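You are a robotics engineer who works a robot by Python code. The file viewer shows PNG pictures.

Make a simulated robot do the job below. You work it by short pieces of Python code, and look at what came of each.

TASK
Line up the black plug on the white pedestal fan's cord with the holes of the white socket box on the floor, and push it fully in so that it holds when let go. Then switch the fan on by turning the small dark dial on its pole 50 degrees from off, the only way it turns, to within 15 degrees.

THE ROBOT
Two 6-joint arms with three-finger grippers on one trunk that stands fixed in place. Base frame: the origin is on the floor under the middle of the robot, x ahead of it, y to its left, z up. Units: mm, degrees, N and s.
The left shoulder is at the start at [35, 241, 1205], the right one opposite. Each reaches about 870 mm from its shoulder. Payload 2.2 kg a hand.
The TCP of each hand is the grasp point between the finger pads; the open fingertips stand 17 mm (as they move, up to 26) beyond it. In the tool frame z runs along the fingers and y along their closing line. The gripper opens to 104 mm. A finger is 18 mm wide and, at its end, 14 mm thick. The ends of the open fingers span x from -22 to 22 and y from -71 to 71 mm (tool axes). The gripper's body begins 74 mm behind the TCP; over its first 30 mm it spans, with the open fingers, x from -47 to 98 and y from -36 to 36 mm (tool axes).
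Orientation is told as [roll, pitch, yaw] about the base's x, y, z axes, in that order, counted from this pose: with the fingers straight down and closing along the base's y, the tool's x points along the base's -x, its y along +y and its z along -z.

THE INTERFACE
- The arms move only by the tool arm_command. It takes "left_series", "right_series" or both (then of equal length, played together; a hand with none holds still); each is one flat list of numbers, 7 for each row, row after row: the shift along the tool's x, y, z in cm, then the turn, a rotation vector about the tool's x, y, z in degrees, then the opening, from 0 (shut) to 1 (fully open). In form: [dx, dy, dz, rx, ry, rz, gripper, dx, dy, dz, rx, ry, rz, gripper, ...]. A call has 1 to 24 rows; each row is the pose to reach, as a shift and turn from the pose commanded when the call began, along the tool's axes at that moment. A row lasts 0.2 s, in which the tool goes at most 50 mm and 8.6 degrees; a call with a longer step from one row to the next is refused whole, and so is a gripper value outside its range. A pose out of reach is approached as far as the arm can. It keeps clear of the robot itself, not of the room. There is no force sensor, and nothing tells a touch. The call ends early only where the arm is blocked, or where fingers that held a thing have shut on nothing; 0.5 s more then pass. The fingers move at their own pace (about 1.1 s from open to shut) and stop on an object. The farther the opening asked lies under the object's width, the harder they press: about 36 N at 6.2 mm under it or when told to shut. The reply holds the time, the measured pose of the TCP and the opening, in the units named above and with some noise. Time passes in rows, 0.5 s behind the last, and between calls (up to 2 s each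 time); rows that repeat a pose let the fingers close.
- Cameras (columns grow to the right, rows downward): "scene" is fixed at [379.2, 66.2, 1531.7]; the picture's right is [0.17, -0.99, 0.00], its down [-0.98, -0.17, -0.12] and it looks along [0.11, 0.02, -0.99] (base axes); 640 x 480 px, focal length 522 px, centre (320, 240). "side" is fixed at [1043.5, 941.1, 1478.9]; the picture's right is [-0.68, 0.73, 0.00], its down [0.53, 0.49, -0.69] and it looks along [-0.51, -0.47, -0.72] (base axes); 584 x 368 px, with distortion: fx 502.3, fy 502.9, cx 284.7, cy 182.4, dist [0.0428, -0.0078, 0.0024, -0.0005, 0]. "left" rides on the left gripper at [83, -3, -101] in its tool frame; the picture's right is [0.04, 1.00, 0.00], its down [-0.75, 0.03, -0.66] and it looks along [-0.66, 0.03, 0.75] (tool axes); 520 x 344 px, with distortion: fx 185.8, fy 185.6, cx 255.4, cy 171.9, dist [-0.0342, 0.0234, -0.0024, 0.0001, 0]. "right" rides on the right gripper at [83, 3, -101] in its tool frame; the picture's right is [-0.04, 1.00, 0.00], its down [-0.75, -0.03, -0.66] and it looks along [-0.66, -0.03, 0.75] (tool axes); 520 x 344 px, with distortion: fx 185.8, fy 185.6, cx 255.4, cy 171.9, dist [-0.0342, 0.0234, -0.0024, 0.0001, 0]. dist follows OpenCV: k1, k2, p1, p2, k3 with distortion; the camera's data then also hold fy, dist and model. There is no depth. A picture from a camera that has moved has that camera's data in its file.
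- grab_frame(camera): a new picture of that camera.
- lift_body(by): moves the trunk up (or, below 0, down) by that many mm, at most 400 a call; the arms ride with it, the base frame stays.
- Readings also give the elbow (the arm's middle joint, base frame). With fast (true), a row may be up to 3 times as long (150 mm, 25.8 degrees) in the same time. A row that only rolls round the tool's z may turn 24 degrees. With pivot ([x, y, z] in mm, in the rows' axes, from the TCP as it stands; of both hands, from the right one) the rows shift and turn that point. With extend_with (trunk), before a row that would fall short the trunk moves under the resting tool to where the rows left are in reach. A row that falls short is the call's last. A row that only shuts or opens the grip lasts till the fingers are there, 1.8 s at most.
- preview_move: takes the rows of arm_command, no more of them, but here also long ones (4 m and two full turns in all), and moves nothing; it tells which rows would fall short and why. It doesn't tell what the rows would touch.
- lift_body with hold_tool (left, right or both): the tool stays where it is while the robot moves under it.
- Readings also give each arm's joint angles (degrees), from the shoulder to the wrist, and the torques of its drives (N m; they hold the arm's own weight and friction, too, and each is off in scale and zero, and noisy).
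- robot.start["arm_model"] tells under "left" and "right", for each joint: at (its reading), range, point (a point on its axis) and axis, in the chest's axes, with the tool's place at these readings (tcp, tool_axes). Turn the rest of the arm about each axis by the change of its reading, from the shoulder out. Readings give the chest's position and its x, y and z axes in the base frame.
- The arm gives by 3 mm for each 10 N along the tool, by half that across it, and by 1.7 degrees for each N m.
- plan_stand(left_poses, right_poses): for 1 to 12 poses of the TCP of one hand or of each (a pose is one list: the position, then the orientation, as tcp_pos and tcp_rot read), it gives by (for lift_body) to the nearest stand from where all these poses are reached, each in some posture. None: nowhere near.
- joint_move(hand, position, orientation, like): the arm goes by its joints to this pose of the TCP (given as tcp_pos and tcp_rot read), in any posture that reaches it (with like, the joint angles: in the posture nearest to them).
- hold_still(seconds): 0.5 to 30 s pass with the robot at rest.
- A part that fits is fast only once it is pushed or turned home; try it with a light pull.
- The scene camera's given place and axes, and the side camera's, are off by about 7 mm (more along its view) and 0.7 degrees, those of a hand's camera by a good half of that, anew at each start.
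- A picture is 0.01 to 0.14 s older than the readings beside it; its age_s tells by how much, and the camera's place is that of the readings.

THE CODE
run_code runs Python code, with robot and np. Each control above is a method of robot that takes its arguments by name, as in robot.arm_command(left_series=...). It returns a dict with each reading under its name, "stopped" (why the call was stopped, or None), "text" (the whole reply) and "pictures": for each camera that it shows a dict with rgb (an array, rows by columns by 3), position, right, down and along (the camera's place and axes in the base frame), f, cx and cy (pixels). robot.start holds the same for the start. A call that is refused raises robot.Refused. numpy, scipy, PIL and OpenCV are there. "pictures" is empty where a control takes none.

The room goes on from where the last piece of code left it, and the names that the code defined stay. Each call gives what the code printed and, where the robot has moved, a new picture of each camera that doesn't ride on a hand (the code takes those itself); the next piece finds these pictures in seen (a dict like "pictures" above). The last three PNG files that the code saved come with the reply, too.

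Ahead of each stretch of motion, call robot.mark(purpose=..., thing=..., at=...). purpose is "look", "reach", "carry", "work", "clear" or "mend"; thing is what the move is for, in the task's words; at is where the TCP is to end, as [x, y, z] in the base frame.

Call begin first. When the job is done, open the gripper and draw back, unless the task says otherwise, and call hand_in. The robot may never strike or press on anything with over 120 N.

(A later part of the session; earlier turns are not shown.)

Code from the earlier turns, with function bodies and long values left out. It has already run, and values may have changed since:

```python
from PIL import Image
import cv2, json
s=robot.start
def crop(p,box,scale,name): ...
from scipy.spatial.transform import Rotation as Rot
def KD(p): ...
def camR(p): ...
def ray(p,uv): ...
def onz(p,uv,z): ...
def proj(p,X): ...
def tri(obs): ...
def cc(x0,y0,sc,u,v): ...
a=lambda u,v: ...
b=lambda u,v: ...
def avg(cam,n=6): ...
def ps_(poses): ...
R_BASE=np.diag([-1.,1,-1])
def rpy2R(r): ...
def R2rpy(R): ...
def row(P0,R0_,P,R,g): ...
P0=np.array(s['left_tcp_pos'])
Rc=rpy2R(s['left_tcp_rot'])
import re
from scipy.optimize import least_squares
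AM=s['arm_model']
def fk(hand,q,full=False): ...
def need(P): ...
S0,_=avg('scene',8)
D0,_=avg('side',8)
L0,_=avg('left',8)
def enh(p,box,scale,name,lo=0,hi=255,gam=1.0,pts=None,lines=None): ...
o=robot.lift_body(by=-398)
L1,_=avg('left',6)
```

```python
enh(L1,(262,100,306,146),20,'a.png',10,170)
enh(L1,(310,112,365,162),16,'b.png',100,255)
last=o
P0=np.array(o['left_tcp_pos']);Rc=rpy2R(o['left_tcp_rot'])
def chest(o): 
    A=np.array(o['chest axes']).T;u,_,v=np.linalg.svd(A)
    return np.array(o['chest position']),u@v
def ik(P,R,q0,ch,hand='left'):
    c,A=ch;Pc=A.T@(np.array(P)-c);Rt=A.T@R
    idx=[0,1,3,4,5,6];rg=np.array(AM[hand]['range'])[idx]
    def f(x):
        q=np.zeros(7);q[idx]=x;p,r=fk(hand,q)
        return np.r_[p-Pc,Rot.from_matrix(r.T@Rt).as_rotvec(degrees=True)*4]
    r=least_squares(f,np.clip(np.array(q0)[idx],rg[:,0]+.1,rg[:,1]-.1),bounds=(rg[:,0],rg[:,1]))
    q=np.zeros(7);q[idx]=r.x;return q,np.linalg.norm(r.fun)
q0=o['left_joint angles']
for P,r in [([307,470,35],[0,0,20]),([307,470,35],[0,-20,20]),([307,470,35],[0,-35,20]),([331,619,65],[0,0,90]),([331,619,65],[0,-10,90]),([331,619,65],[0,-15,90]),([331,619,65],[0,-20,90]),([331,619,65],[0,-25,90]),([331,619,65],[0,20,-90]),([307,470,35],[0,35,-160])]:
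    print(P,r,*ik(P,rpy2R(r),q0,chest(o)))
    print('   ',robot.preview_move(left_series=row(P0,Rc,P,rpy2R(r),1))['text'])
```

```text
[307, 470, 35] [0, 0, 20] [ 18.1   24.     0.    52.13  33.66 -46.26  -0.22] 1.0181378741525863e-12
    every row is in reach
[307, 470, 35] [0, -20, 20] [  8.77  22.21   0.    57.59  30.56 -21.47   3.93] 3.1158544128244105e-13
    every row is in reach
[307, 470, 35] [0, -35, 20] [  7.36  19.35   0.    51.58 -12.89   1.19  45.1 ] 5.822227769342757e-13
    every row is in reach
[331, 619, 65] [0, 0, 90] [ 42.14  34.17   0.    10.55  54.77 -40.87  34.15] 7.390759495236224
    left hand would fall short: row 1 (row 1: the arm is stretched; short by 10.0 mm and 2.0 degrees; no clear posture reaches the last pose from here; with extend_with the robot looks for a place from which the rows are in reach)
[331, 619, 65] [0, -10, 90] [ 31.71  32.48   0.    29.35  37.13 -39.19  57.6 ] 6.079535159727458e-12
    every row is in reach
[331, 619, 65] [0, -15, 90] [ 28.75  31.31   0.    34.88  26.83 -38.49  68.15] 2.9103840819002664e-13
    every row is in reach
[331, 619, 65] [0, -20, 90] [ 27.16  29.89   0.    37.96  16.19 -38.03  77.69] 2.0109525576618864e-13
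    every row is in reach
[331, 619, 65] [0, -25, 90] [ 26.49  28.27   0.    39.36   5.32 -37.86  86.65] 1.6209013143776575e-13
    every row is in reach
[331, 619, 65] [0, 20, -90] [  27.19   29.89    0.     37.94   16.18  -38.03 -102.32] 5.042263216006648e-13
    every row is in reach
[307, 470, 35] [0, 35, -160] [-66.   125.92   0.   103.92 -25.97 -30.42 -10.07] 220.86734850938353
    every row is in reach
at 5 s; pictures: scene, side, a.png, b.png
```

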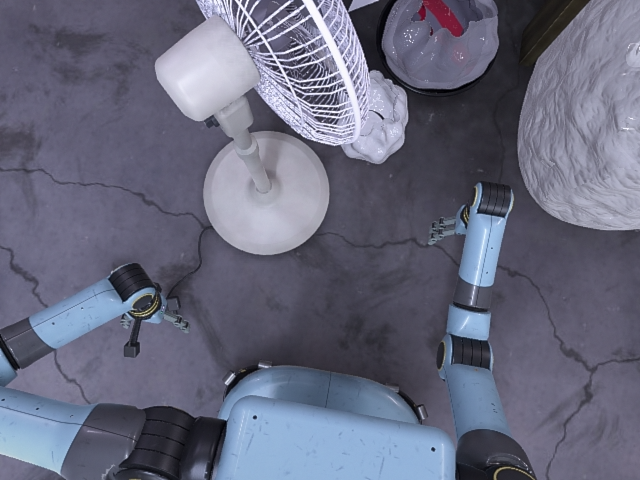

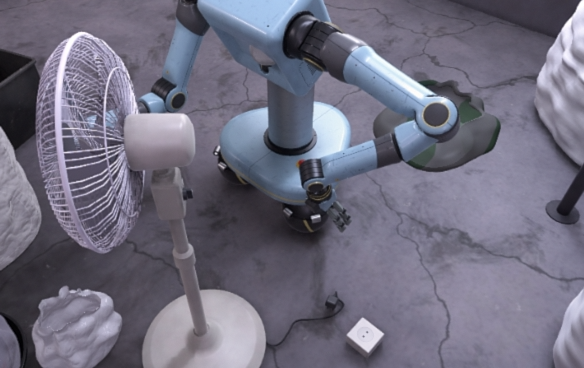

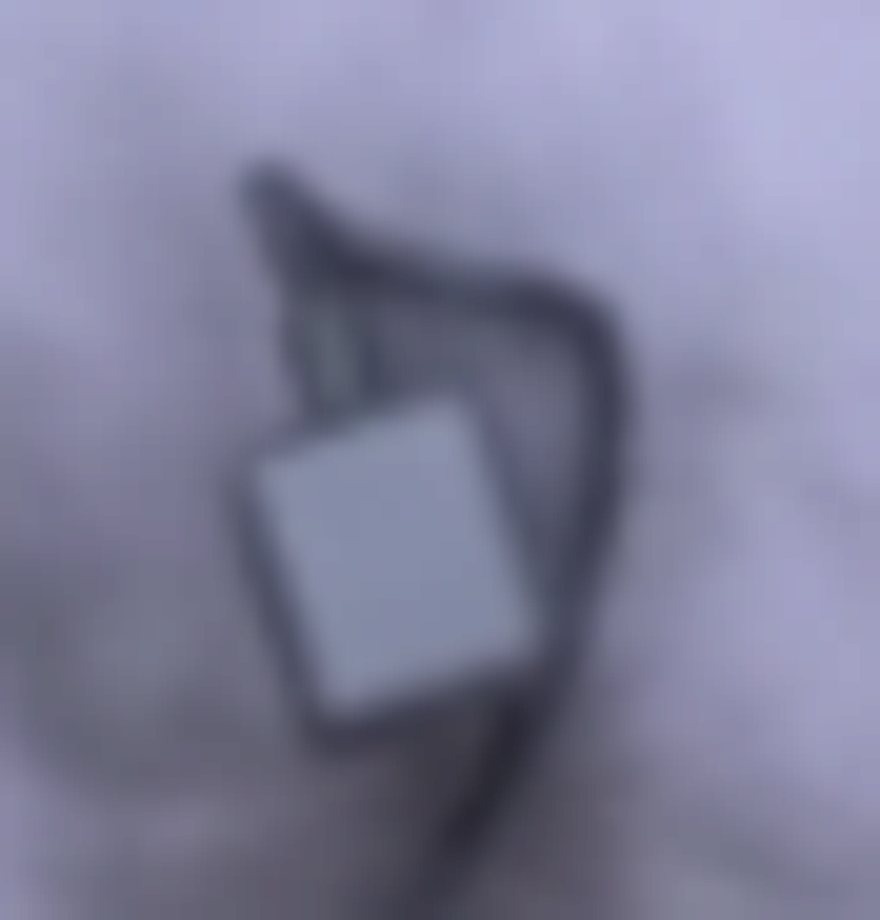

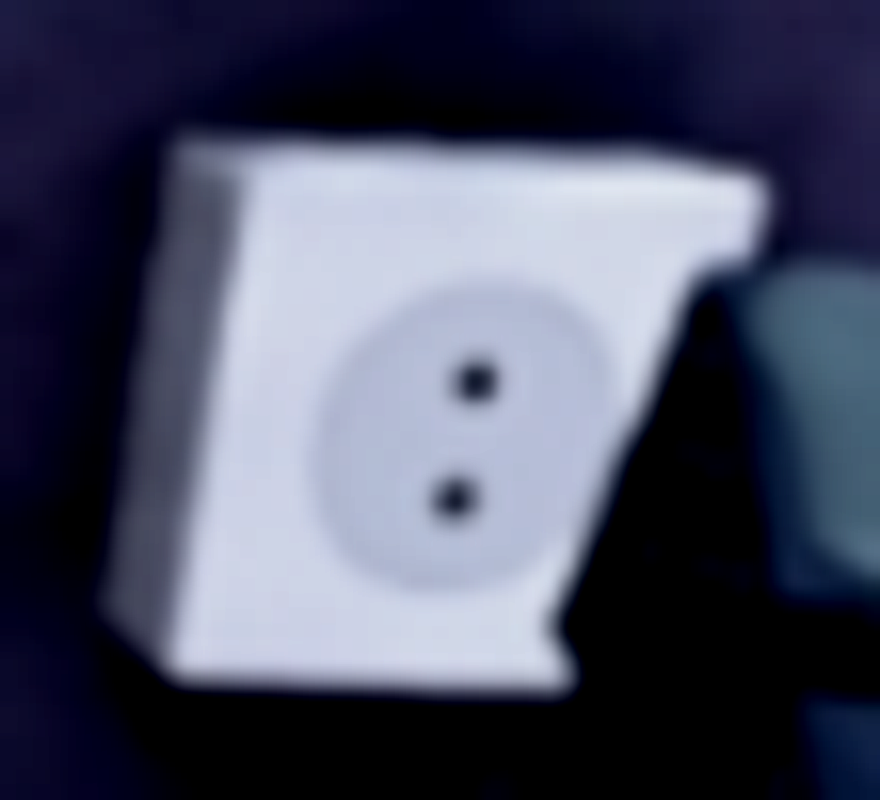

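```python
def adj(p,e):
    R=camR(p);q=dict(p)
    q['position']=np.array(p['position'])+R@e[:3]
    R2=R@Rot.from_rotvec(e[3:6],degrees=True).as_matrix()
    q['right'],q['down'],q['along']=R2.T;return q
l1a=lambda u,v:cc(262,100,20,u,v); l1b=lambda u,v:cc(310,112,16,u,v); l0=lambda u,v:cc(250,5,12,u,v)
d0=lambda u,v:cc(315,283,20,u,v); s0=lambda u,v:cc(152,286,20,u,v)
V={'S':(S0,'S'),'D':(D0,'D'),'L0':(L0,'H'),'L1':(L1,'H')}
OBS=[('S','hF',a(265,349)),('D','hF',b(587,530)),('S','hN',a(255,400)),('D','hN',b(617,497)),
('S','cFL',a(177,241)),('D','cFL',b(628,663)),('S','cFR',a(400,283)),('D','cFR',b(453,520)),('S','cNR',a(353,512)),('D','cNR',b(582,377)),('S','cNL',a(125,470)),('D','cNL',b(755,513)),
('L0','hN',l0(708,393)),('L0','hF',l0(695,461)),('L1','hN',l1b(475,381)),('L1','hF',l1b(455,499)),('L1','cFR',l1b(165,680)),('L1','cNL',l1b(772,180)),
('L1','bNR',l1b(172,134)),('L1','bFR',l1b(100,607)),('S','bFR',a(433,288)),('S','bNR',a(387,510)),('D','bFL',b(615,706)),
('L1','tBR',l1a(250,462)),('L1','tBL',l1a(462,392)),('L1','tFL',l1a(545,650)),('L1','tFR',l1a(332,722)),
('S','tBR',s0(545,465)),('S','tBL',s0(343,503)),('S','tFL',s0(293,278)),('S','tFR',s0(497,238)),
('D','tBR',d0(292,250)),('D','tBL',d0(460,305)),('D','tFL',d0(398,432)),('D','tFR',d0(230,365)),
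('S','uFR',s0(528,197)),('D','uFR',d0(205,450)),('D','uFL',d0(375,520)),('L1','uFR',l1a(315,758)),
]
def model(x):
    sx,sy,sz,sa,sw=x[18:23];Rs=Rot.from_euler('z',sa,degrees=True).as_matrix();c=np.array([sx,sy,sz])
    M={'hF':c+Rs@[9.5,0,0],'hN':c+Rs@[-9.5,0,0]}
    for n,i,j in(('FL',1,1),('FR',1,-1),('NL',-1,1),('NR',-1,-1)):
        M['c'+n]=c+Rs@[i*sw,j*sw,-0.5];M['b'+n]=c+Rs@[i*sw,j*sw,-sz]
    pc=x[23:26];Rp=Rot.from_euler('xyz',x[26:29],degrees=True).as_matrix();l,w,h=x[29:32]
    for n,i,j in(('FL',1,1),('FR',1,-1),('BL',-1,1),('BR',-1,-1)):
        M['t'+n]=pc+Rp@[i*l/2,j*w/2,0];M['u'+n]=pc+Rp@[i*l/2,j*w/2,-h]
    return M
def cams(x):
    E={'S':x[0:6],'D':x[6:12],'H':x[12:18]}
    return {k:adj(p,E[t]) for k,(p,t) in V.items()}
def resid(x):
    M=model(x);C=cams(x)
    r=[(proj(C[v],M[n])[0]-uv)/(0.2 if n[0]=='h' else .5) for v,n,uv in OBS]
    pr=np.r_[x[0:6]/[5,5,8,.5,.5,.5],x[6:12]/[5,5,8,.5,.5,.5],x[12:18]/[3,3,4,.3,.3,.3]]
    return np.r_[np.ravel(r),pr]
x0=np.r_[np.zeros(18),331,619,50,0,41,307,470,45,0,-20,20,36,30,25]
r=least_squares(resid,x0);X=r.x;sd=np.sqrt(np.diag(np.linalg.inv(r.jac.T@r.jac)))
print(r.cost,X[:18].reshape(3,6),X[18:23],X[23:],sd[18:],sep='\n')
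C=cams(X)
print('pins',onz(C['D'],d0(243,510),2),onz(C['D'],d0(352,545),2))
print('cord tip',tri([(C['D'],d0(422,175)),(C['S'],s0(515,680)),(C['L1'],l1a(268,185))]))
```

```text
10.942610242454856
[[ 1.5  -0.43 -2.15  0.14  0.29 -0.31]
 [ 0.8  -0.19 -2.83 -0.02  0.19 -0.04]
 [ 0.11 -1.6   6.85 -0.22 -0.08  0.23]]
[328.26 618.56  40.13  -0.08  41.23]
[303.99 467.9   37.34  -2.01 -21.23  19.9   34.61  28.98  18.65]
[3.27 3.56 1.75 0.43 0.33 3.21 3.4  2.64 2.65 2.63 1.29 0.97 0.74 1.67]
pins [322.29 464.52   2.  ] [314.98 481.62   2.  ]
cord tip (array([261.3 , 451.13,  16.65]), [0.4, 0.8, 0.6])
at 5 s; pictures: none, as the robot has not moved
```

```python
from scipy.spatial.transform import Slerp
from scipy.interpolate import PchipInterpolator
CMD={'P':np.array(o['left_tcp_pos'],float),'R':rpy2R(o['left_tcp_rot']),'g':1.0}
def path(wps,n=None,vmax=42,wmax=7.5,ease=True):
    Ps=[CMD['P']]+[np.array(w[0],float) for w in wps];Rs=[CMD['R']]+[w[1] for w in wps];gs=[CMD['g']]+[w[2] for w in wps]
    c=[0]
    for i in range(len(wps)):
        c.append(c[-1]+max(np.linalg.norm(Ps[i+1]-Ps[i])/vmax,np.degrees(Rot.from_matrix(Rs[i].T@Rs[i+1]).magnitude())/wmax,1e-3))
    c=np.array(c);u=c/c[-1]
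    fp=PchipInterpolator(u,np.array(Ps));fr=Slerp(u,Rot.from_matrix(np.array(Rs)))
    N=n or max(2,int(np.ceil(c[-1]))+1)
    while True:
        w=np.ones(N)
        if ease and N>=3: w[0]=w[-1]=.5
        if ease and N>=7: w[0]=w[-1]=.35;w[1]=w[-2]=.75
        t=np.clip(np.cumsum(w)/w.sum(),0,1)
        pp=[Ps[0]]+[fp(x) for x in t];rr=[Rs[0]]+[fr(x).as_matrix() for x in t]
        ok=all(np.linalg.norm(pp[i+1]-pp[i])<49 and np.degrees(Rot.from_matrix(rr[i].T@rr[i+1]).magnitude())<8.4 for i in range(N))
        if ok:break
        N+=1
    return [(pp[i+1],rr[i+1],float(np.interp(t[i],u,gs))) for i in range(N)]
def series(pl): return sum([row(CMD['P'],CMD['R'],*q) for q in pl],[])
LOG=[]
def brief(o): print({k:o[k] for k in('time','stopped','left_tcp_pos','left_tcp_rot','left_grip_width','left_joint angles','left_joint torques','chest position')})
def run(pl,check=True):
    global last
    sr=series(pl)
    if check:
        t=robot.preview_move(left_series=sr)['text']
        if 'every row is in reach' not in t: print('NOT RUN',t);return None
    o=robot.arm_command(left_series=sr);last=o
    CMD.update(P=np.array(pl[-1][0],float),R=pl[-1][1],g=pl[-1][2]);LOG.append((dict(CMD),o))
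    print(len(pl),'rows; cmd',CMD['P'],R2rpy(CMD['R']));brief(o)
    extra=[l for l in o['text'].split('\n') if not re.match(r'(time|left_|right_|trunk|chest)',l)]
    if extra: print(extra)
    return o
LAM=16
def grasp_pose(pc_top,Rp,h,lam=LAM):
    Rt=rpy2R([0,-lam,0]);zf=2+22*np.sin(np.radians(lam))
    tip=np.array([(h*.7-zf)*np.tan(np.radians(lam)),0,zf-h]);tcp=tip-26*Rt[:,2]
    return pc_top+Rp@tcp,Rp@Rt
Rp=Rot.from_euler('xyz',[0,-21,20],degrees=True).as_matrix()
Pg,Rg=grasp_pose(np.array([304,468,38]),Rp,19);print(Pg,R2rpy(Rg))
Pa=Pg+Rp[:,2]*75
robot.mark(purpose='reach',thing='black plug',at=[float(x) for x in Pg])
o=run(path([(Pa,Rg,0.65)]))
L2,ps=avg('left',8)
print(np.array([q['pictures']['left']['position'] for q in ps]).std(0), list(o['pictures']))
enh(L2,(0,0,520,344),2,'a.png');
```

```text
[294.3  464.47  49.09] [  0. -37.  20.]
9 rows; cmd [269.04 455.28 119.11] [ -0. -37.  20.]
{'time': 7.7, 'stopped': None, 'left_tcp_pos': [268.9, 451.8, 120.6], 'left_tcp_rot': [0.0, -36.7, 20.1], 'left_grip_width': 68.8, 'left_joint angles': [-12.9, 23.9, 0.0, 82.8, -28.2, -11.3, 67.3], 'left_joint torques': [-4.09, 6.97, 1.38, 3.84, -0.09, 0.32, -0.07], 'chest position': [123.3, 0.3, 806.8]}
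["left joints allow a turn about the tool's z of: [240.0, -100.0]"]
[0. 0. 0.] []
at 8 s; pictures: scene, side, a.png
```

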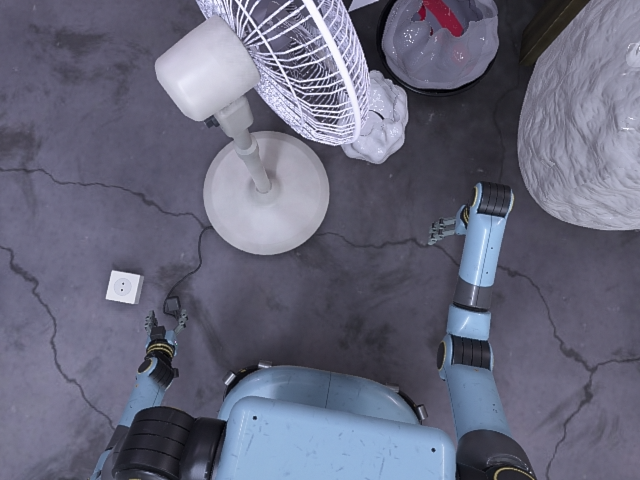

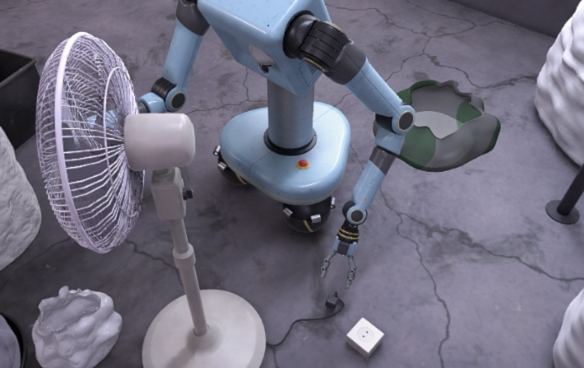

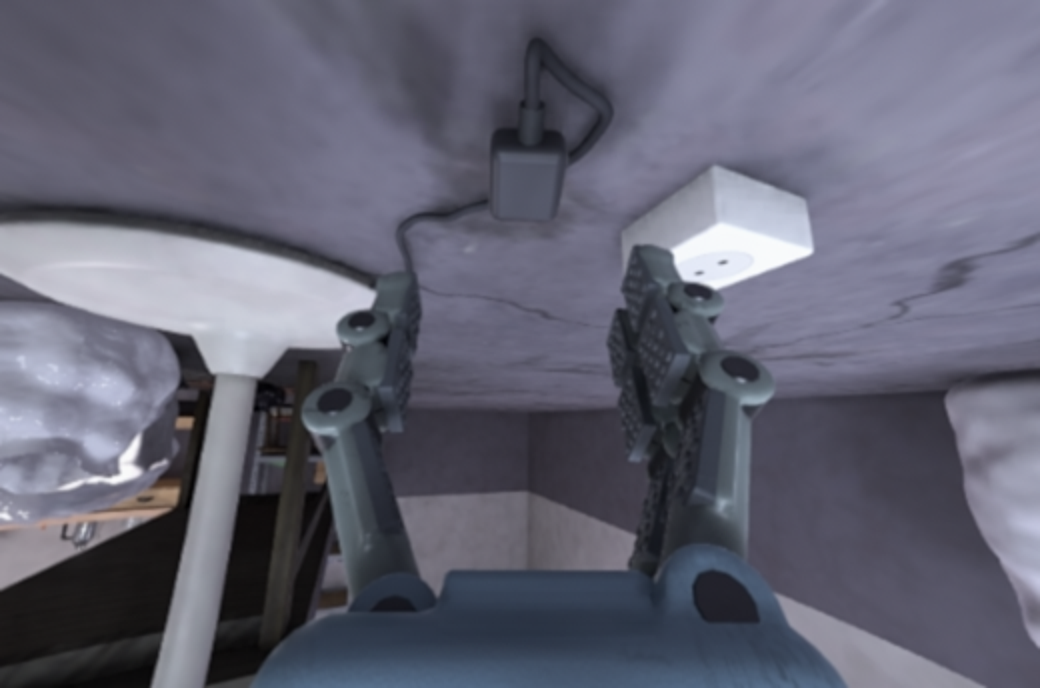

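```python
L2o=L2
L2,ps=avg('left',8)
print(L2o['position'],L2['position'],[k for k in ps[-1]])
# camera in tool frame
Tp=np.array(last['left_tcp_pos']);TR=rpy2R(last['left_tcp_rot'])
print(TR.T@(L2o['position']-Tp),TR.T@camR(L2o))
Tp=np.array(s['left_tcp_pos']);TR=rpy2R(s['left_tcp_rot'])
print(TR.T@(L0['position']-Tp),TR.T@camR(L0))
M=model(X);c2=adj(L2,X[12:18])
enh(L2,(232,40,296,120),12,'a.png',10,170,pts=proj(c2,[M[k] for k in M if k[0] in 'tu']))
enh(L2,(305,75,415,155),9,'b.png',60,255,pts=proj(c2,[M[k] for k in M if k[0] in 'hcb']));
```

```text
[149.4 404.1 149.3] [149.4 404.1 149.3] ['stopped', 'text', 'taken', 'pictures']
[ 85.97  -3.73 -99.87] [[ 0.04 -0.75 -0.66]
 [ 1.    0.03  0.03]
 [ 0.   -0.66  0.75]]
[ 84.6   -1.77 -99.1 ] [[ 0.04 -0.75 -0.66]
 [ 1.    0.03  0.02]
 [ 0.   -0.66  0.75]]
at 8 s; pictures: a.png, b.png
```

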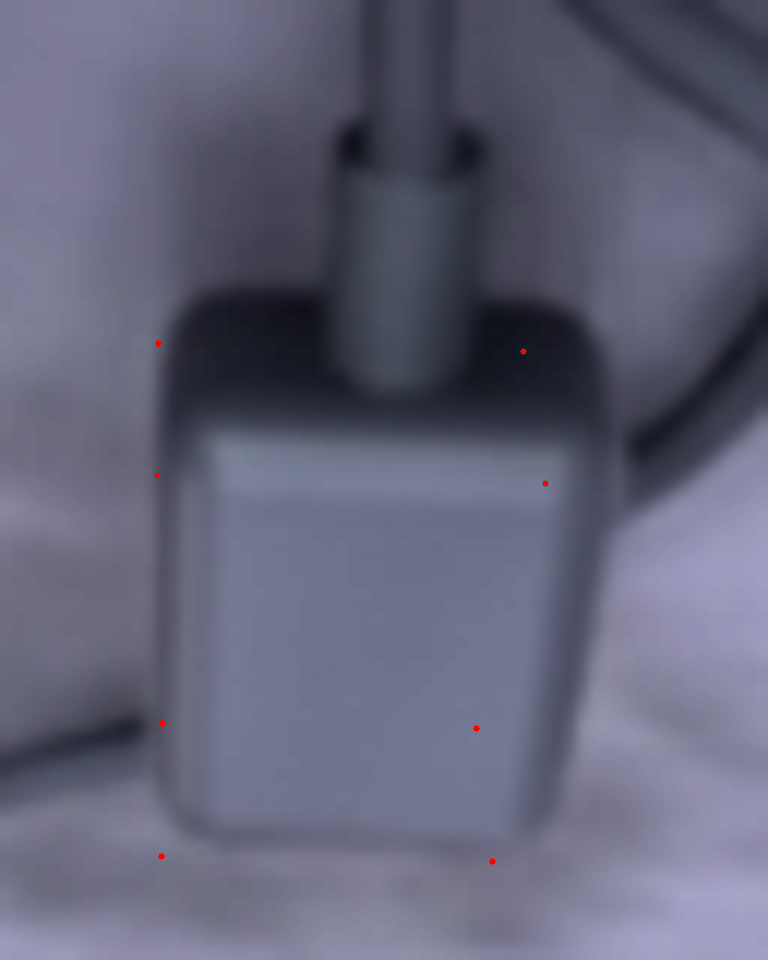

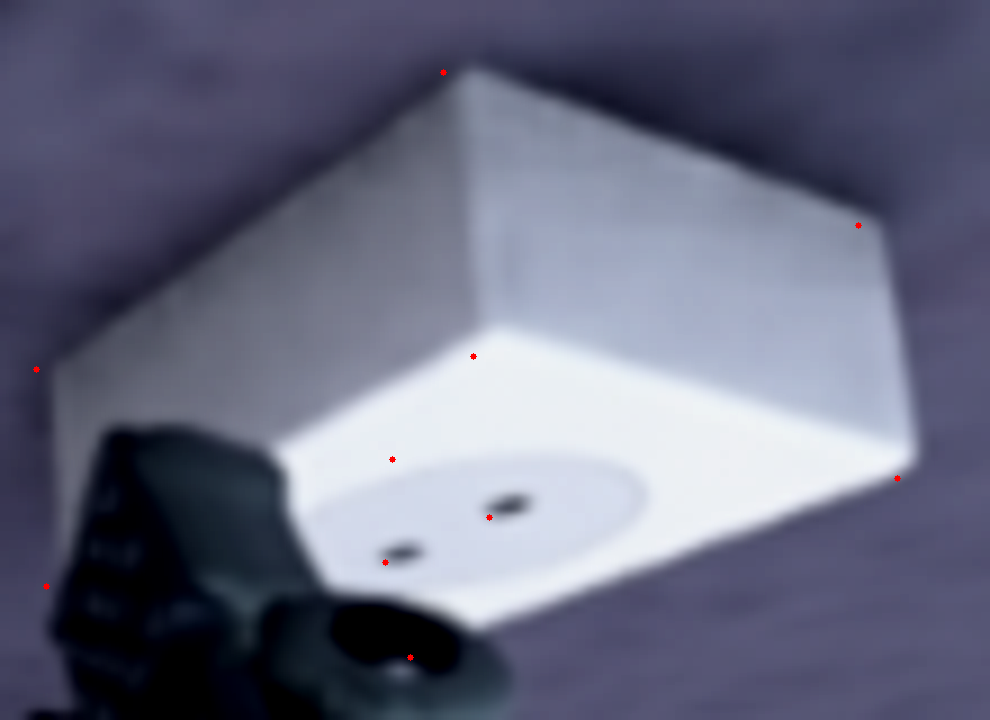

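```python
from scipy.spatial import ConvexHull
l2a=lambda u,v:cc(232,40,12,u,v); l2b=lambda u,v:cc(305,75,9,u,v)
V={'S':(S0,'S'),'D':(D0,'D'),'L0':(L0,'H'),'L1':(L1,'H'),'L2':(L2,'H')}
SOBS=[t for t in OBS if t[1][0] in 'hcb']+[('L2','hN',l2b(508,505)),('L2','hF',l2b(403,553)),('L2','bNR',l2b(466,62)),('L2','bNL',l2b(882,217)),('L2','bFR',l2b(53,367)),('L2','cNR',l2b(490,326)),('L2','cNL',l2b(920,462))]
def plugverts(l,w,h,c):
    v=[]
    for i in(1,-1):
        for j in(1,-1):
            for k in(1,-1):
                for d in([0,c,c],[c,0,c],[c,c,0]):
                    v.append([i*(l/2-d[0]),j*(w/2-d[1]),k*(h/2-d[2])])
    return np.array(v)
def hulld(uv,pts):
    H=ConvexHull(uv);return (np.array(pts)@H.equations[:,:2].T+H.equations[:,2]).max(1)
SIL={'L2':[l2a(*q) for q in[(260,288),(520,298),(158,450),(157,600),(158,760),(612,440),(598,600),(572,750),(260,845),(470,850),(180,312),(590,325)]],
 'S':[s0(*q) for q in[(400,212),(490,197),(545,280),(570,380),(420,495),(305,380)]],
 'D':[d0(*q) for q in[(205,400),(245,310),(330,248),(450,385),(290,490)]],
 'L1':[l1a(*q) for q in[(265,620),(400,730),(515,500),(420,400)]]}
FLAT=[('L2',(-1,-1),l2a(215,493)),('L2',(-1,1),l2a(560,503)),('L2',(1,1),l2a(515,832)),('L2',(1,-1),l2a(208,825))]
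MID=[(v,{'BR':(-1,-1),'BL':(-1,1),'FL':(1,1),'FR':(1,-1)}[n[1:]],uv) for v,n,uv in OBS if n[0]=='t']
def sockmodel(z):
    sx,sy,sz,sa,sw=z;Rs=Rot.from_euler('z',sa,degrees=True).as_matrix();c=np.array([sx,sy,sz])
    M={'hF':c+Rs@[9.5,0,0],'hN':c+Rs@[-9.5,0,0]}
    for n,i,j in(('FL',1,1),('FR',1,-1),('NL',-1,1),('NR',-1,-1)):
        M['c'+n]=c+Rs@[i*sw,j*sw,-0.7];M['b'+n]=c+Rs@[i*sw,j*sw,-sz]
    return M
def cams2(x,off):
    E={'S':x[0:6],'D':x[6:12],'H':x[12:18]};C={};i=off
    for k,(p,t) in V.items():
        e=E[t].copy()
        if t=='H': e=e+x[i:i+6];i+=6
        C[k]=adj(p,e)
    return C
def resid2(x):
    M=sockmodel(x[18:23]);C=cams2(x,35)
    r=list(np.ravel([(proj(C[v],M[n])[0]-uv)/(0.2 if n[0]=='h' else .5) for v,n,uv in SOBS]))
    pc=x[23:26];Rp=Rot.from_euler('xyz',x[26:29],degrees=True).as_matrix();l,w,h,c,pl,px=x[29:35]
    W=plugverts(l,w,h,c)@Rp.T+pc
    for v,pts in SIL.items(): r+=list(hulld(proj(C[v],W),pts)/.5)
    for v,(i,j),uv in FLAT: r+=list((proj(C[v],pc+Rp@[i*(l/2-c),j*(w/2-c),h/2])[0]-uv)/.6)
    for v,(i,j),uv in MID: r+=list((proj(C[v],pc+Rp@[i*(l/2-c/2),j*(w/2-c/2),h/2-c/2])[0]-uv)/.8)
    for j,uv in((-1,d0(243,510)),(1,d0(352,545))):
        q=pc+Rp@[px,j*9.5,-h/2-pl+2];r+=list((proj(C['D'],q)[0]-uv)/.6)+[(q[2]-2.3)/.5]
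    r.append((W[:,2].min()-0)/50)
    nh=sum(t=='H' for p,t in V.values())
    return np.r_[r,x[0:6]/[5,5,8,.5,.5,.5],x[6:12]/[5,5,8,.5,.5,.5],x[12:18]/[2.5,2.5,3.5,.3,.3,.3],x[35:]/np.tile([.8,.8,.8,.1,.1,.1],nh)]
x0=np.r_[X[:23],307,469,29,0,-21,20,38,32,22,3,19,0,np.zeros(18)]
r=least_squares(resid2,x0);X2=r.x;sd=np.sqrt(np.diag(np.linalg.inv(r.jac.T@r.jac)))
print(r.cost,X2[:18].reshape(3,6),X2[18:23],X2[23:35],sd[12:35],X2[35:],sep='\n')
C=cams2(X2,35)
pc=X2[23:26];Rp=Rot.from_euler('xyz',X2[26:29],degrees=True).as_matrix()
W=plugverts(*X2[29:33])@Rp.T+pc
enh(L2,(232,40,296,120),12,'a.png',10,170,pts=proj(C['L2'],W))
enh(L2,(160,110,390,250),5,'b.png',10,170);
```

```text
24.720386032656645
[[ 1.63 -0.15 -4.63  0.07  0.29 -0.34]
 [ 0.76 -0.03 -1.94  0.01  0.29 -0.01]
 [-0.59 -0.46  6.58  0.06  0.03  0.18]]
[325.68 619.39  39.     0.11  41.4 ]
[304.14 469.99  27.63  -0.22 -19.69  20.07  38.82  34.42  24.9    4.11
  17.8    3.76]
[2.26 1.27 2.14 0.15 0.19 0.18 1.75 2.56 0.45 0.32 0.23 1.86 2.5  0.82
 0.98 1.54 0.7  0.85 0.44 1.12 0.33 1.24 1.91]
[ 0.03  0.24  0.16 -0.07 -0.    0.02  0.23 -0.61  0.11  0.07  0.    0.
 -0.33  0.33  0.07  0.01  0.    0.  ]
at 8 s; pictures: a.png, b.png
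```

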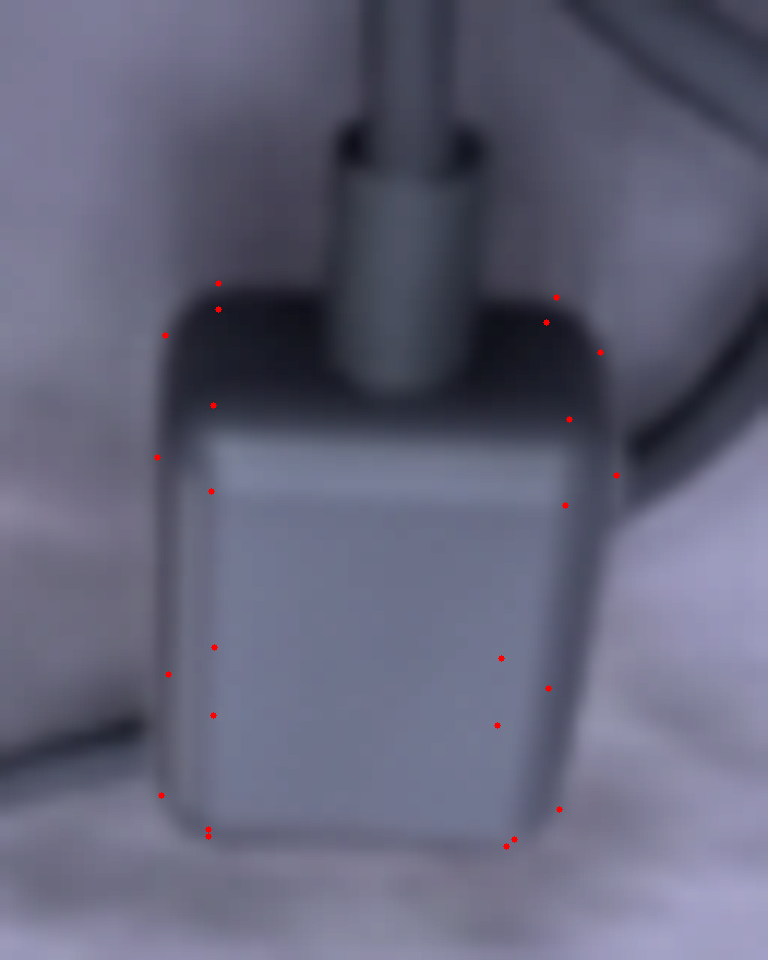

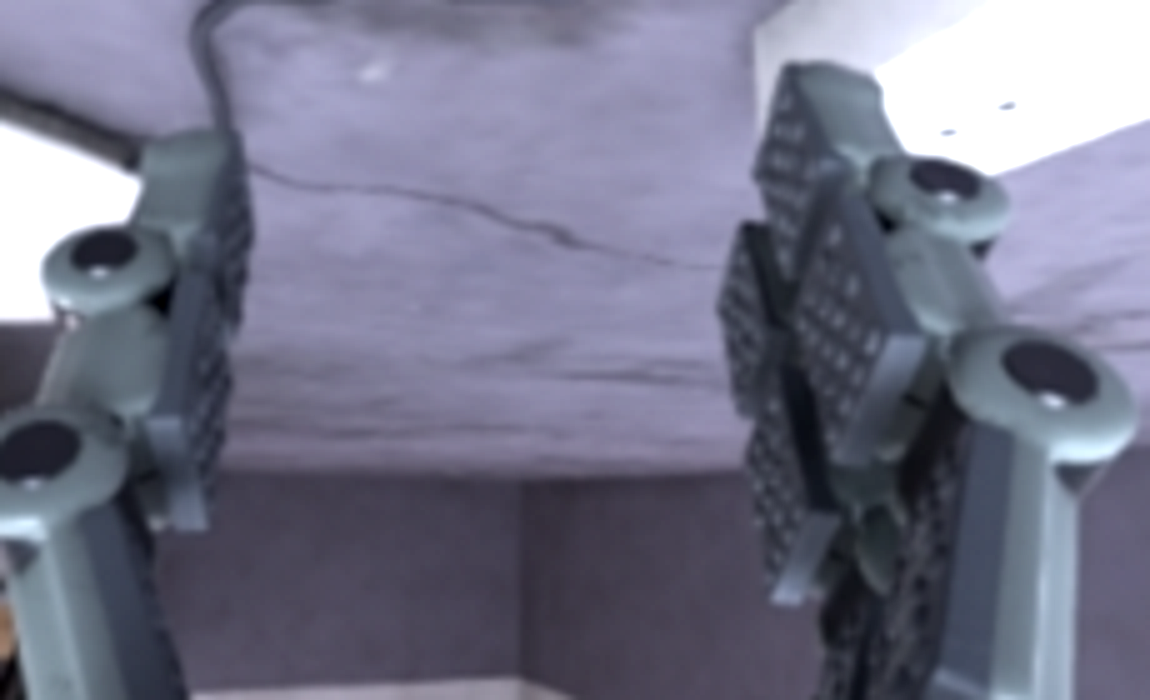

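```python
Rm=camR({'right':[0.04,0.9992,0],'down':[-0.7536,0.0301,-0.6567],'along':[-0.6561,0.0265,0.7542]});Pm=np.array([83,-3.3,-101.])
def toolcam(p):
    q=dict(p);q['position']=Pm;q['right'],q['down'],q['along']=Rm.T;return q
def tcp_from(p):
    R=camR(p)@Rm.T;return np.array(p['position'])-R@Pm,R
def blob(p,uv,rad,dark=True,frac=.5):
    g=p['rgb'].astype(float).mean(2);u,v=int(round(uv[0])),int(round(uv[1]))
    w=cv2.resize(g[v-rad:v+rad+1,u-rad:u+rad+1],None,fx=8,fy=8,interpolation=cv2.INTER_CUBIC)
    if not dark:w=-w
    c=rad*8+4;lo=w[c-8:c+8,c-8:c+8].min();hi=np.percentile(w,60)
    m=(w<lo+(hi-lo)*frac).astype(np.uint8);n,lab=cv2.connectedComponents(m)
    sub=w[c-8:c+8,c-8:c+8];i,j=np.unravel_index(sub.argmin(),sub.shape)
    yy,xx=np.nonzero(lab==lab[c-8+i,c-8+j])
    return np.array([u-rad+(xx.mean()+.5)/8-.5,v-rad+(yy.mean()+.5)/8-.5])
f2=lambda u,v:cc(160,110,5,u,v);f1=lambda u,v:cc(0,0,2,u,v)
DISC=[]
for p,u1,u2,rad in[(L2,f2(105,247),f2(943,180),11),(L2,f2(37,448),f2(1052,370),14),(L1,f1(293,336),f1(769,311),11),(L1,f1(283,421),f1(799,392),15)]:
    q1,q2=blob(p,u1,rad,frac=.4),blob(p,u2,rad,frac=.4);print(u1,q1,u2,q2);DISC.append((q1,q2))
TIPS=[(9,-1,f2(230,128)),(22,1,f2(787,62))]
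def fing(x,y):
    c=adj(toolcam(L2),x[12:18]);r=[];dl=y[0]
    for k,(q1,q2) in enumerate(DISC):
        yy,zz=y[1+2*k:3+2*k]
        r+=list((proj(c,[9+dl,-yy,zz])[0]-q1)/.5)+list((proj(c,[22+dl,yy,zz])[0]-q2)/.5)
    for xx,sg,uv in TIPS: r+=list((proj(c,[xx,sg*y[9],y[10]])[0]-uv)/1)
    return np.r_[r,(dl-1.5)/1.]
n2=len(X2)
r=least_squares(lambda x:np.r_[resid2(x[:n2]),fing(x,x[n2:])],np.r_[X2,1,50,0,50,-30,65,0,65,-30,38,24])
X3=r.x;sd=np.sqrt(np.diag(np.linalg.inv(r.jac.T@r.jac)))
print(r.cost,X3[:18].reshape(3,6),X3[18:23],X3[23:35],sd[12:35],X3[n2:],fing(X3,X3[n2:]),sep='\n')
print(tcp_from(L2)[0],R2rpy(tcp_from(L2)[1]))
c,A=chest(last);print(c+A@fk('left',last['left_joint angles'])[0])
```

```text
(180.5, 158.9) [180.54 159.53] (348.1, 145.5) [348.22 145.36]
(166.9, 199.1) [166.9  199.69] (369.9, 183.5) [369.48 183.55]
(146.0, 167.5) [146.55 167.85] (384.0, 155.0) [384.53 154.6 ]
(141.0, 210.0) [140.24 210.83] (399.0, 195.5) [399.41 195.6 ]
27.348681386245115
[[ 2.07 -0.26 -5.15  0.1   0.36 -0.29]
 [ 0.4   0.01 -1.46  0.02  0.23  0.06]
 [-3.38 -0.27  7.74  0.04  0.07  0.34]]
[327.37 617.45  39.04   0.06  41.39]
[305.61 468.05  27.55  -0.14 -19.69  20.01  38.75  34.36  24.85   4.11
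  17.78   3.87]
[0.33 1.23 1.77 0.14 0.17 0.14 1.43 1.18 0.45 0.3  0.22 1.65 1.01 0.82
 0.98 1.54 0.7  0.85 0.44 1.12 0.33 1.24 1.91]
[  2.18  47.19  -8.84  44.63 -39.1   63.43 -16.98  53.85 -45.76  38.97
  23.61]
[ 0.23  0.17  0.24 -0.22 -0.25 -0.3  -0.25  0.35  0.16 -0.1   0.15  0.08
 -0.31 -0.18 -0.31  0.24  0.65  0.    0.64 -0.1   0.68]
[267.55 450.71 118.19] [ -0.06 -36.82  20.09]
[269.01 451.87 119.31]
at 8 s; pictures: none, as the robot has not moved
```

```python
def meas(o,p):
    c,A=chest(o);a1=c+A@fk('left',o['left_joint angles'])[0];a2=np.array(o['left_tcp_pos']);a3,R3=tcp_from(p)
    print('fk',a1,'read',a2,'cam',a3,R2rpy(R3));return (a1+a2+a3)/3
CMD['P']=np.array([268.6,452.0,119.3])
pc=X3[23:26];Rp=Rot.from_euler('xyz',[0,-19.7,20],degrees=True).as_matrix();h=24.5
Pg,Rg=grasp_pose(pc+Rp[:,2]*h/2,Rp,h,11.5);print(Pg,R2rpy(Rg))
robot.mark(purpose='reach',thing='black plug',at=[float(x) for x in Pg])
o=run(path([(Pg,Rg,0.52)],n=4))
L3,ps=avg('left',8);meas(o,L3)
c3=adj(L3,X3[12:18]);W=plugverts(*X3[29:33])@Rp.T+pc
enh(L3,(0,0,520,344),2,'a.png');enh(L3,(195,70,335,190),8,'b.png',10,170,pts=proj(c3,W));
```

```text
[296.75 464.82  45.01] [ -0.  -31.2  20. ]
4 rows; cmd [296.75 464.82  45.01] [  0.  -31.2  20. ]
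{'time': 9.1, 'stopped': None, 'left_tcp_pos': [298.1, 469.3, 44.8], 'left_tcp_rot': [0.1, -31.5, 19.9], 'left_grip_width': 52.8, 'left_joint angles': [3.8, 20.7, 0.0, 58.6, 20.1, -5.9, 14.0], 'left_joint torques': [-2.03, 8.27, 1.31, 3.79, -0.08, 0.87, 0.04], 'chest position': [123.4, 0.4, 806.7]}
["left joints allow a turn about the tool's z of: [190.0, -160.0]"]
fk [297.67 468.27  43.75] read [298.1 469.3  44.8] cam [298.37 467.87  44.33] [ -0.   -31.4   20.03]
at 9 s; pictures: scene, side, a.png, b.png
```

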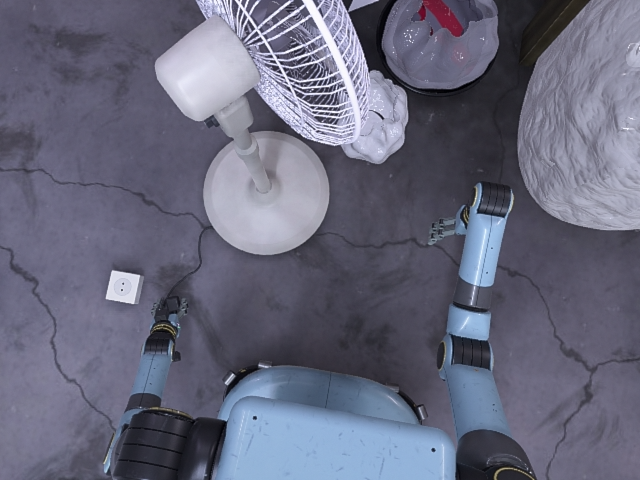

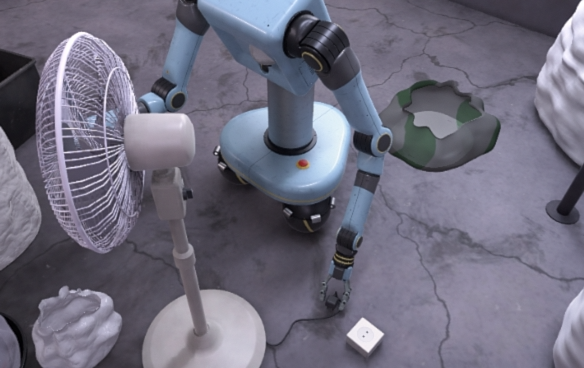

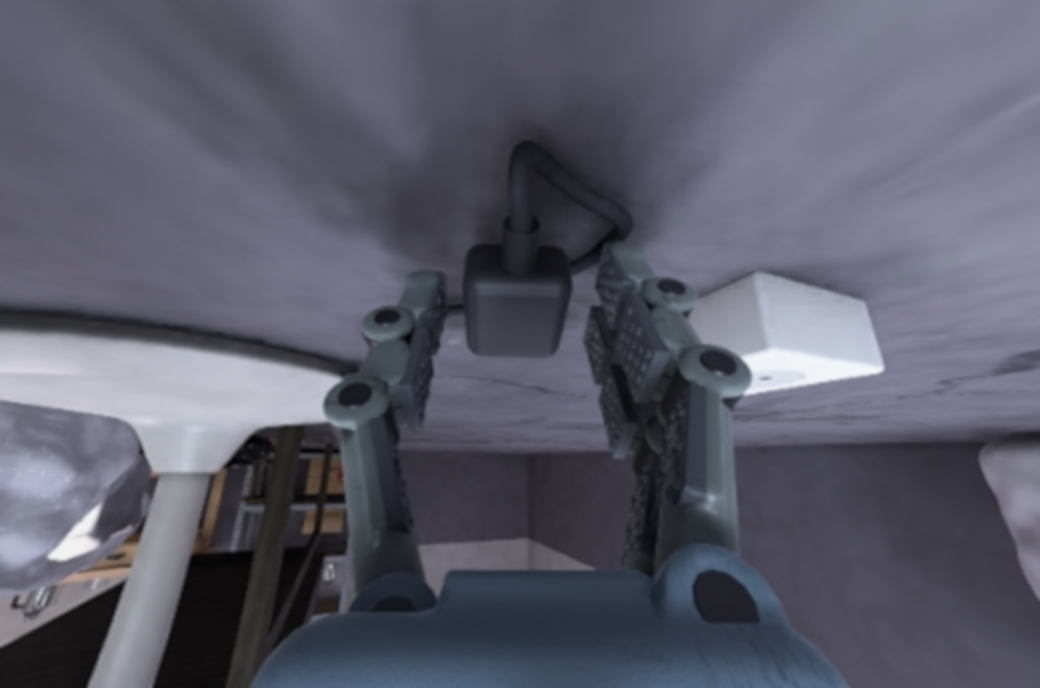

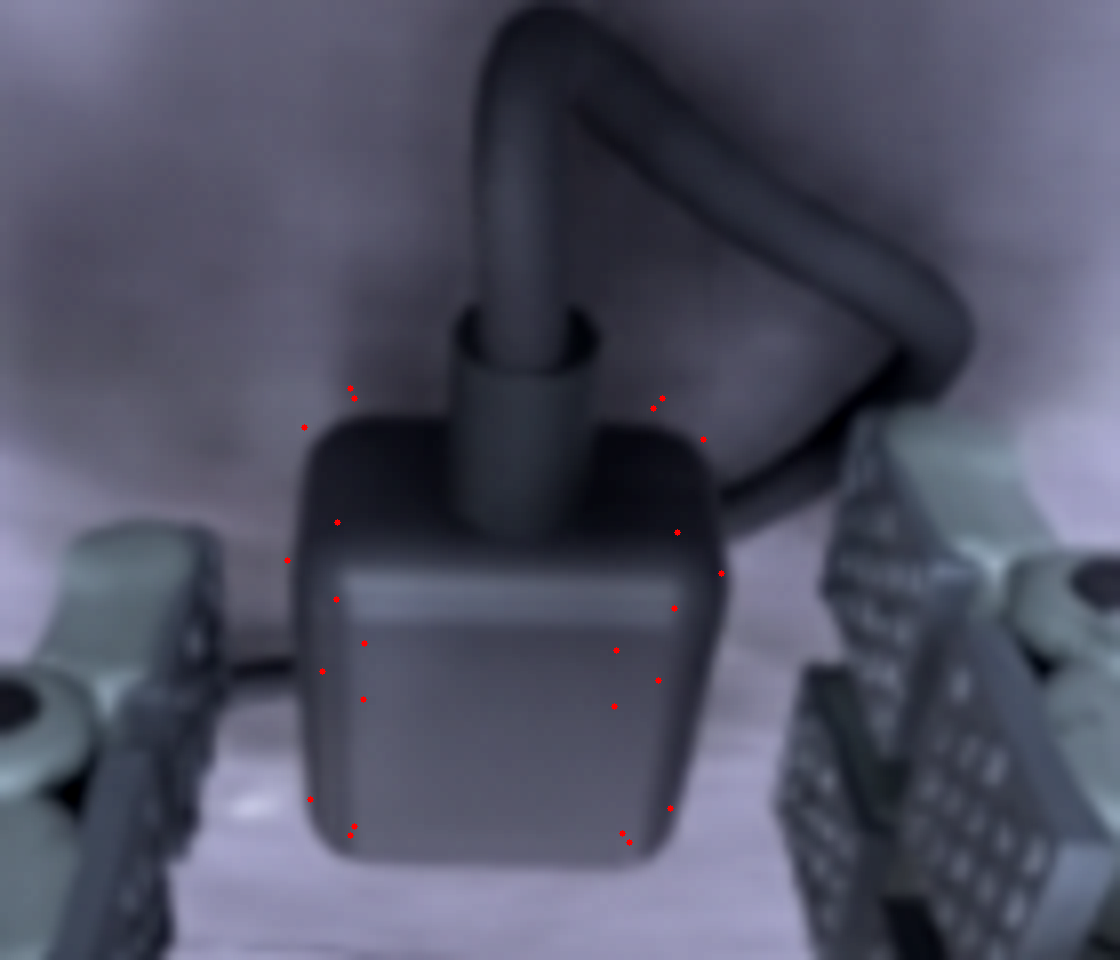

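```python
CMD['P']=CMD['P']+[0.44,3.28,-0.19]
from scipy.ndimage import map_coordinates
l3a=lambda u,v:cc(195,70,8,u,v)
V['L3']=(L3,'H')
_d=[]
for al in np.radians([0,30,60,90]):
    for be in np.radians([0,30,60,90]): _d.append([np.cos(al)*np.cos(be),np.cos(al)*np.sin(be),np.sin(al)])
_d=np.unique(np.round(_d,6),axis=0);_s=np.array([[i,j,k] for i in(1,-1) for j in(1,-1) for k in(1,-1)])
def plugverts(l,w,h,c): return (_s[:,None,:]*(np.array([l,w,h])/2-c+c*_d)[None]).reshape(-1,3)
def edge(p,uv,n,rng=2.5,wid=2,sign=0):
    g=p['rgb'].astype(float).mean(2);n=np.array(n,float);n/=np.linalg.norm(n);t=np.array([-n[1],n[0]])
    ss=np.arange(-rng,rng+.01,.05);pr=0
    for k in np.arange(-wid,wid+.1,.5):
        q=np.array(uv)+ss[:,None]*n+k*t;pr=pr+map_coordinates(g,[q[:,1],q[:,0]],order=3)
    d=np.gradient(pr);d=np.abs(d) if sign==0 else d*sign
    w=np.clip(d-.5*d.max(),0,None);return np.array(uv)+n*(w@ss)/w.sum()
SIL['L3']=[edge(L3,l3a(*q),n,sign=1) for q,n in[((400,418),(0,-1)),((625,426),(0,-1)),((300,500),(-1,0)),((295,600),(-1,0)),((303,770),(-1,0)),((722,620),(1,.2)),((690,770),(1,.2)),((400,864),(0,1)),((590,869),(0,1))]]+[edge(L3,l3a(*q),n,wid=.5,sign=1) for q,n in[((322,436),(-1,-1)),((692,445),(1,-1)),((322,848),(-1,1)),((662,853),(1,1))]]
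SIL['L2']=[edge(L2,l2a(*q),n,sign=1) for q,n in[((260,288),(0,-1)),((520,298),(0,-1)),((158,450),(-1,0)),((157,600),(-1,0)),((598,600),(1,.15)),((572,750),(1,.15)),((260,845),(0,1)),((470,850),(0,1))]]+[edge(L2,l2a(*q),n,wid=.5,sign=1) for q,n in[((180,312),(-1,-1)),((590,325),(1,-1))]]
FLAT=FLAT[:2]+[('L3',(-1,-1),l3a(352,620)),('L3',(-1,1),l3a(668,627))]
enh(L3,(340,125,450,205),9,'a.png',60,255,pts=proj(c3,list(sockmodel(X3[18:23]).values())))
n2=len(X2)+6
r=least_squares(lambda x:np.r_[resid2(x[:n2]),fing(x,x[n2:])],np.r_[X3[:n2-6],np.zeros(6),X3[n2-6:]])
X4=r.x;sd=np.sqrt(np.diag(np.linalg.inv(r.jac.T@r.jac)))
print(r.cost,X4[:18].reshape(3,6),X4[18:23],X4[23:35],sd[12:35],X4[35:n2].reshape(-1,6),sep='\n')
C=cams2(X4,35);pc=X4[23:26];Rp=Rot.from_euler('xyz',X4[26:29],degrees=True).as_matrix()
uv=proj(C['L3'],plugverts(*X4[29:33])@Rp.T+pc)
enh(L3,(195,70,335,190),8,'b.png',10,170,pts=SIL['L3'],lines=[(uv[i],uv[j]) for i,j in ConvexHull(uv).simplices]);
```

```text
26.521709088688855
[[ 1.83 -0.15 -3.9   0.08  0.35 -0.22]
 [ 0.37  0.1  -1.2   0.02  0.25  0.12]
 [-3.48 -1.27  8.21 -0.02  0.1   0.37]]
[327.49 617.6   39.03   0.06  41.34]
[305.43 468.2   28.57   0.15 -21.28  19.55  39.79  35.    22.5    5.14
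  20.04   2.83]
[0.32 1.05 1.7  0.13 0.17 0.14 1.34 1.06 0.45 0.3  0.22 1.58 0.88 0.79
 0.71 1.14 0.57 0.72 0.41 0.74 0.27 1.13 1.79]
[[-0.19  0.18  0.18 -0.06 -0.05 -0.02]
 [ 0.42 -0.19  0.05  0.01  0.03  0.02]
 [-0.04  0.49  0.08  0.01  0.02 -0.02]
 [-0.11 -0.85 -0.09  0.03 -0.   -0.  ]]
at 9 s; pictures: a.png, b.png
```

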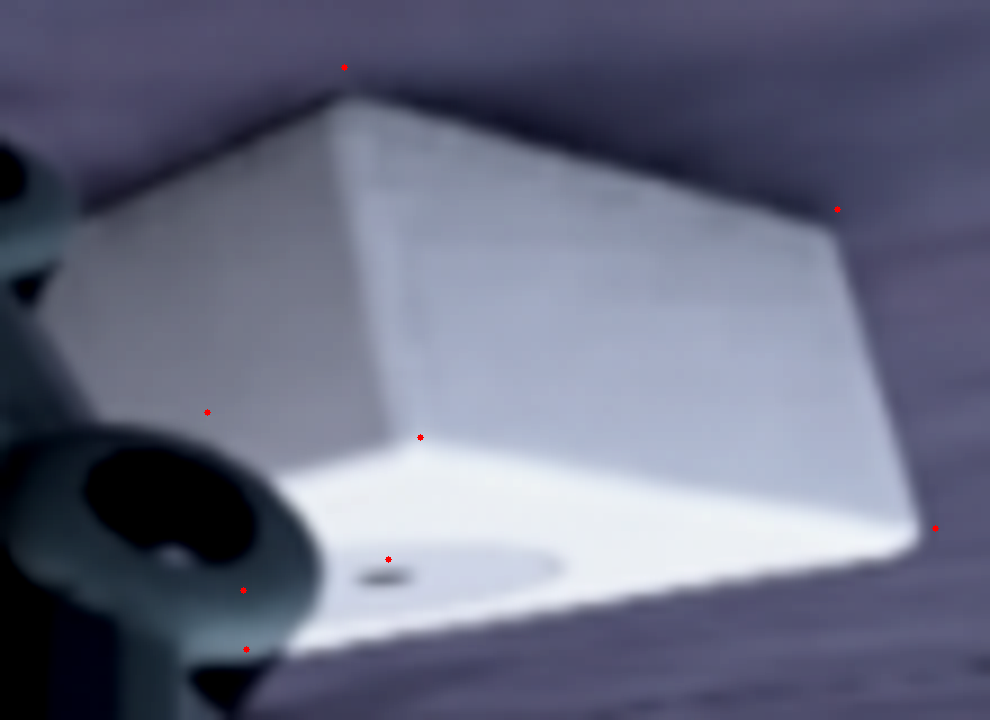

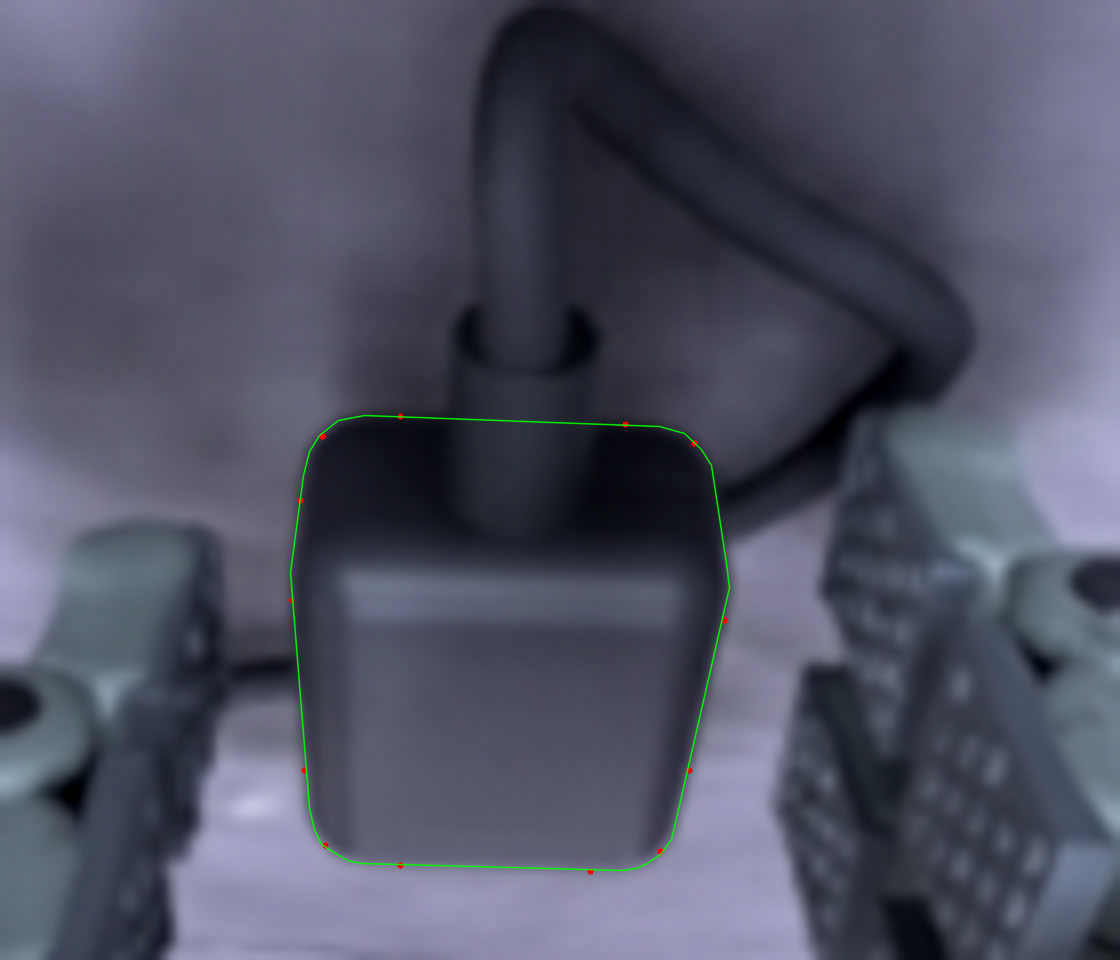

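```python
l3b=lambda u,v:cc(340,125,9,u,v)
SOBS+= [('L3','hN',l3b(384,578)),('L3','bNR',l3b(343,94)),('L3','bNL',l3b(835,231)),('L3','cNR',l3b(410,438)),('L3','cNL',l3b(925,538))]
r=least_squares(lambda x:np.r_[resid2(x[:n2]),fing(x,x[n2:])],X4,loss='soft_l1')
X4=r.x
print(r.cost,X4[:18].reshape(3,6),X4[18:23],X4[23:35],X4[35:n2].reshape(-1,6),sep='\n')
C=cams2(X4,35);pc=X4[23:26];Rp=Rot.from_euler('xyz',X4[26:29],degrees=True).as_matrix();h=X4[31]
EH=X4[12:18];TC=adj(toolcam(L3),EH)
def tcp_of(c):
    R=camR(c)@camR(TC).T;return c['position']-R@TC['position'],R
Tp,TR=tcp_of(C['L3']);print(Tp,R2rpy(TR))
def onx(c,uv,x):
    o_,d=ray(c,uv);return o_+d*(x-o_[0])/d[0]
print('tips tool',onx(TC,l3a(865,410),22),onx(TC,l3a(205,525),9),onx(TC,l3a(815,665),-4))
for xx in(22,9,0,-9,-22): print(xx,Rp.T@(Tp+TR@[xx,0,25.5]-pc)+[0,0,h/2])
```

```text
28.816076068684794
[[ 1.55 -0.3  -3.4   0.13  0.35 -0.25]
 [ 0.34  0.21 -0.89 -0.03  0.23  0.08]
 [-3.53 -1.44  9.16 -0.1   0.15  0.34]]
[328.55 618.05  38.72   0.18  41.33]
[306.62 468.76  27.94   0.14 -21.6   19.62  39.8   35.14  22.76   5.17
  19.43   3.11]
[[-0.16  0.11  0.13 -0.05 -0.04 -0.02]
 [ 0.47  0.02  0.04 -0.01  0.04  0.02]
 [-0.03  0.18  0.23 -0.   -0.02  0.01]
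 [-0.11 -0.92 -0.41  0.05  0.02 -0.04]]
[297.76 467.53  43.49] [ -0.04 -31.35  20.08]
tips tool [22.   28.61 25.51] [  9.   -28.8   25.24] [-4.   28.87 24.57]
22 [-19.78   1.73   0.19]
9 [-6.97  1.82  2.4 ]
0 [1.9  1.89 3.92]
-9 [10.77  1.95  5.44]
-22 [23.58  2.05  7.64]
at 9 s; pictures: none, as the robot has not moved
```

```python
Pn=CMD['P']+Rp@[-0.8,-1.8,1.8]
robot.mark(purpose='reach',thing='black plug',at=[float(x) for x in Pn])
o=run([(Pn,CMD['R'],0.45),(Pn,CMD['R'],0.38),(Pn,CMD['R'],0.0)])
L4,ps=avg('left',8);meas(o,L4)
enh(L4,(0,0,520,344),2,'a.png');enh(L4,(195,70,335,190),8,'b.png',10,170);
```

```text
3 rows; cmd [296.48 465.93  46.19] [  0.  -31.2  20. ]
{'time': 10.4, 'stopped': None, 'left_tcp_pos': [295.6, 465.9, 44.8], 'left_tcp_rot': [0.1, -31.5, 19.9], 'left_grip_width': 36.3, 'left_joint angles': [3.4, 20.6, 0.0, 59.1, 17.7, -6.0, 16.4], 'left_joint torques': [-1.85, 7.49, 1.4, 2.87, 0.04, 0.68, -0.04], 'chest position': [123.3, 0.3, 806.7]}
["left joints allow a turn about the tool's z of: [190.0, -160.0]"]
fk [295.76 466.76  44.33] read [295.6 465.9  44.8] cam [295.5  466.75  45.51] [  0.05 -31.39  20.07]
at 10 s; pictures: scene, side, a.png, b.png
```

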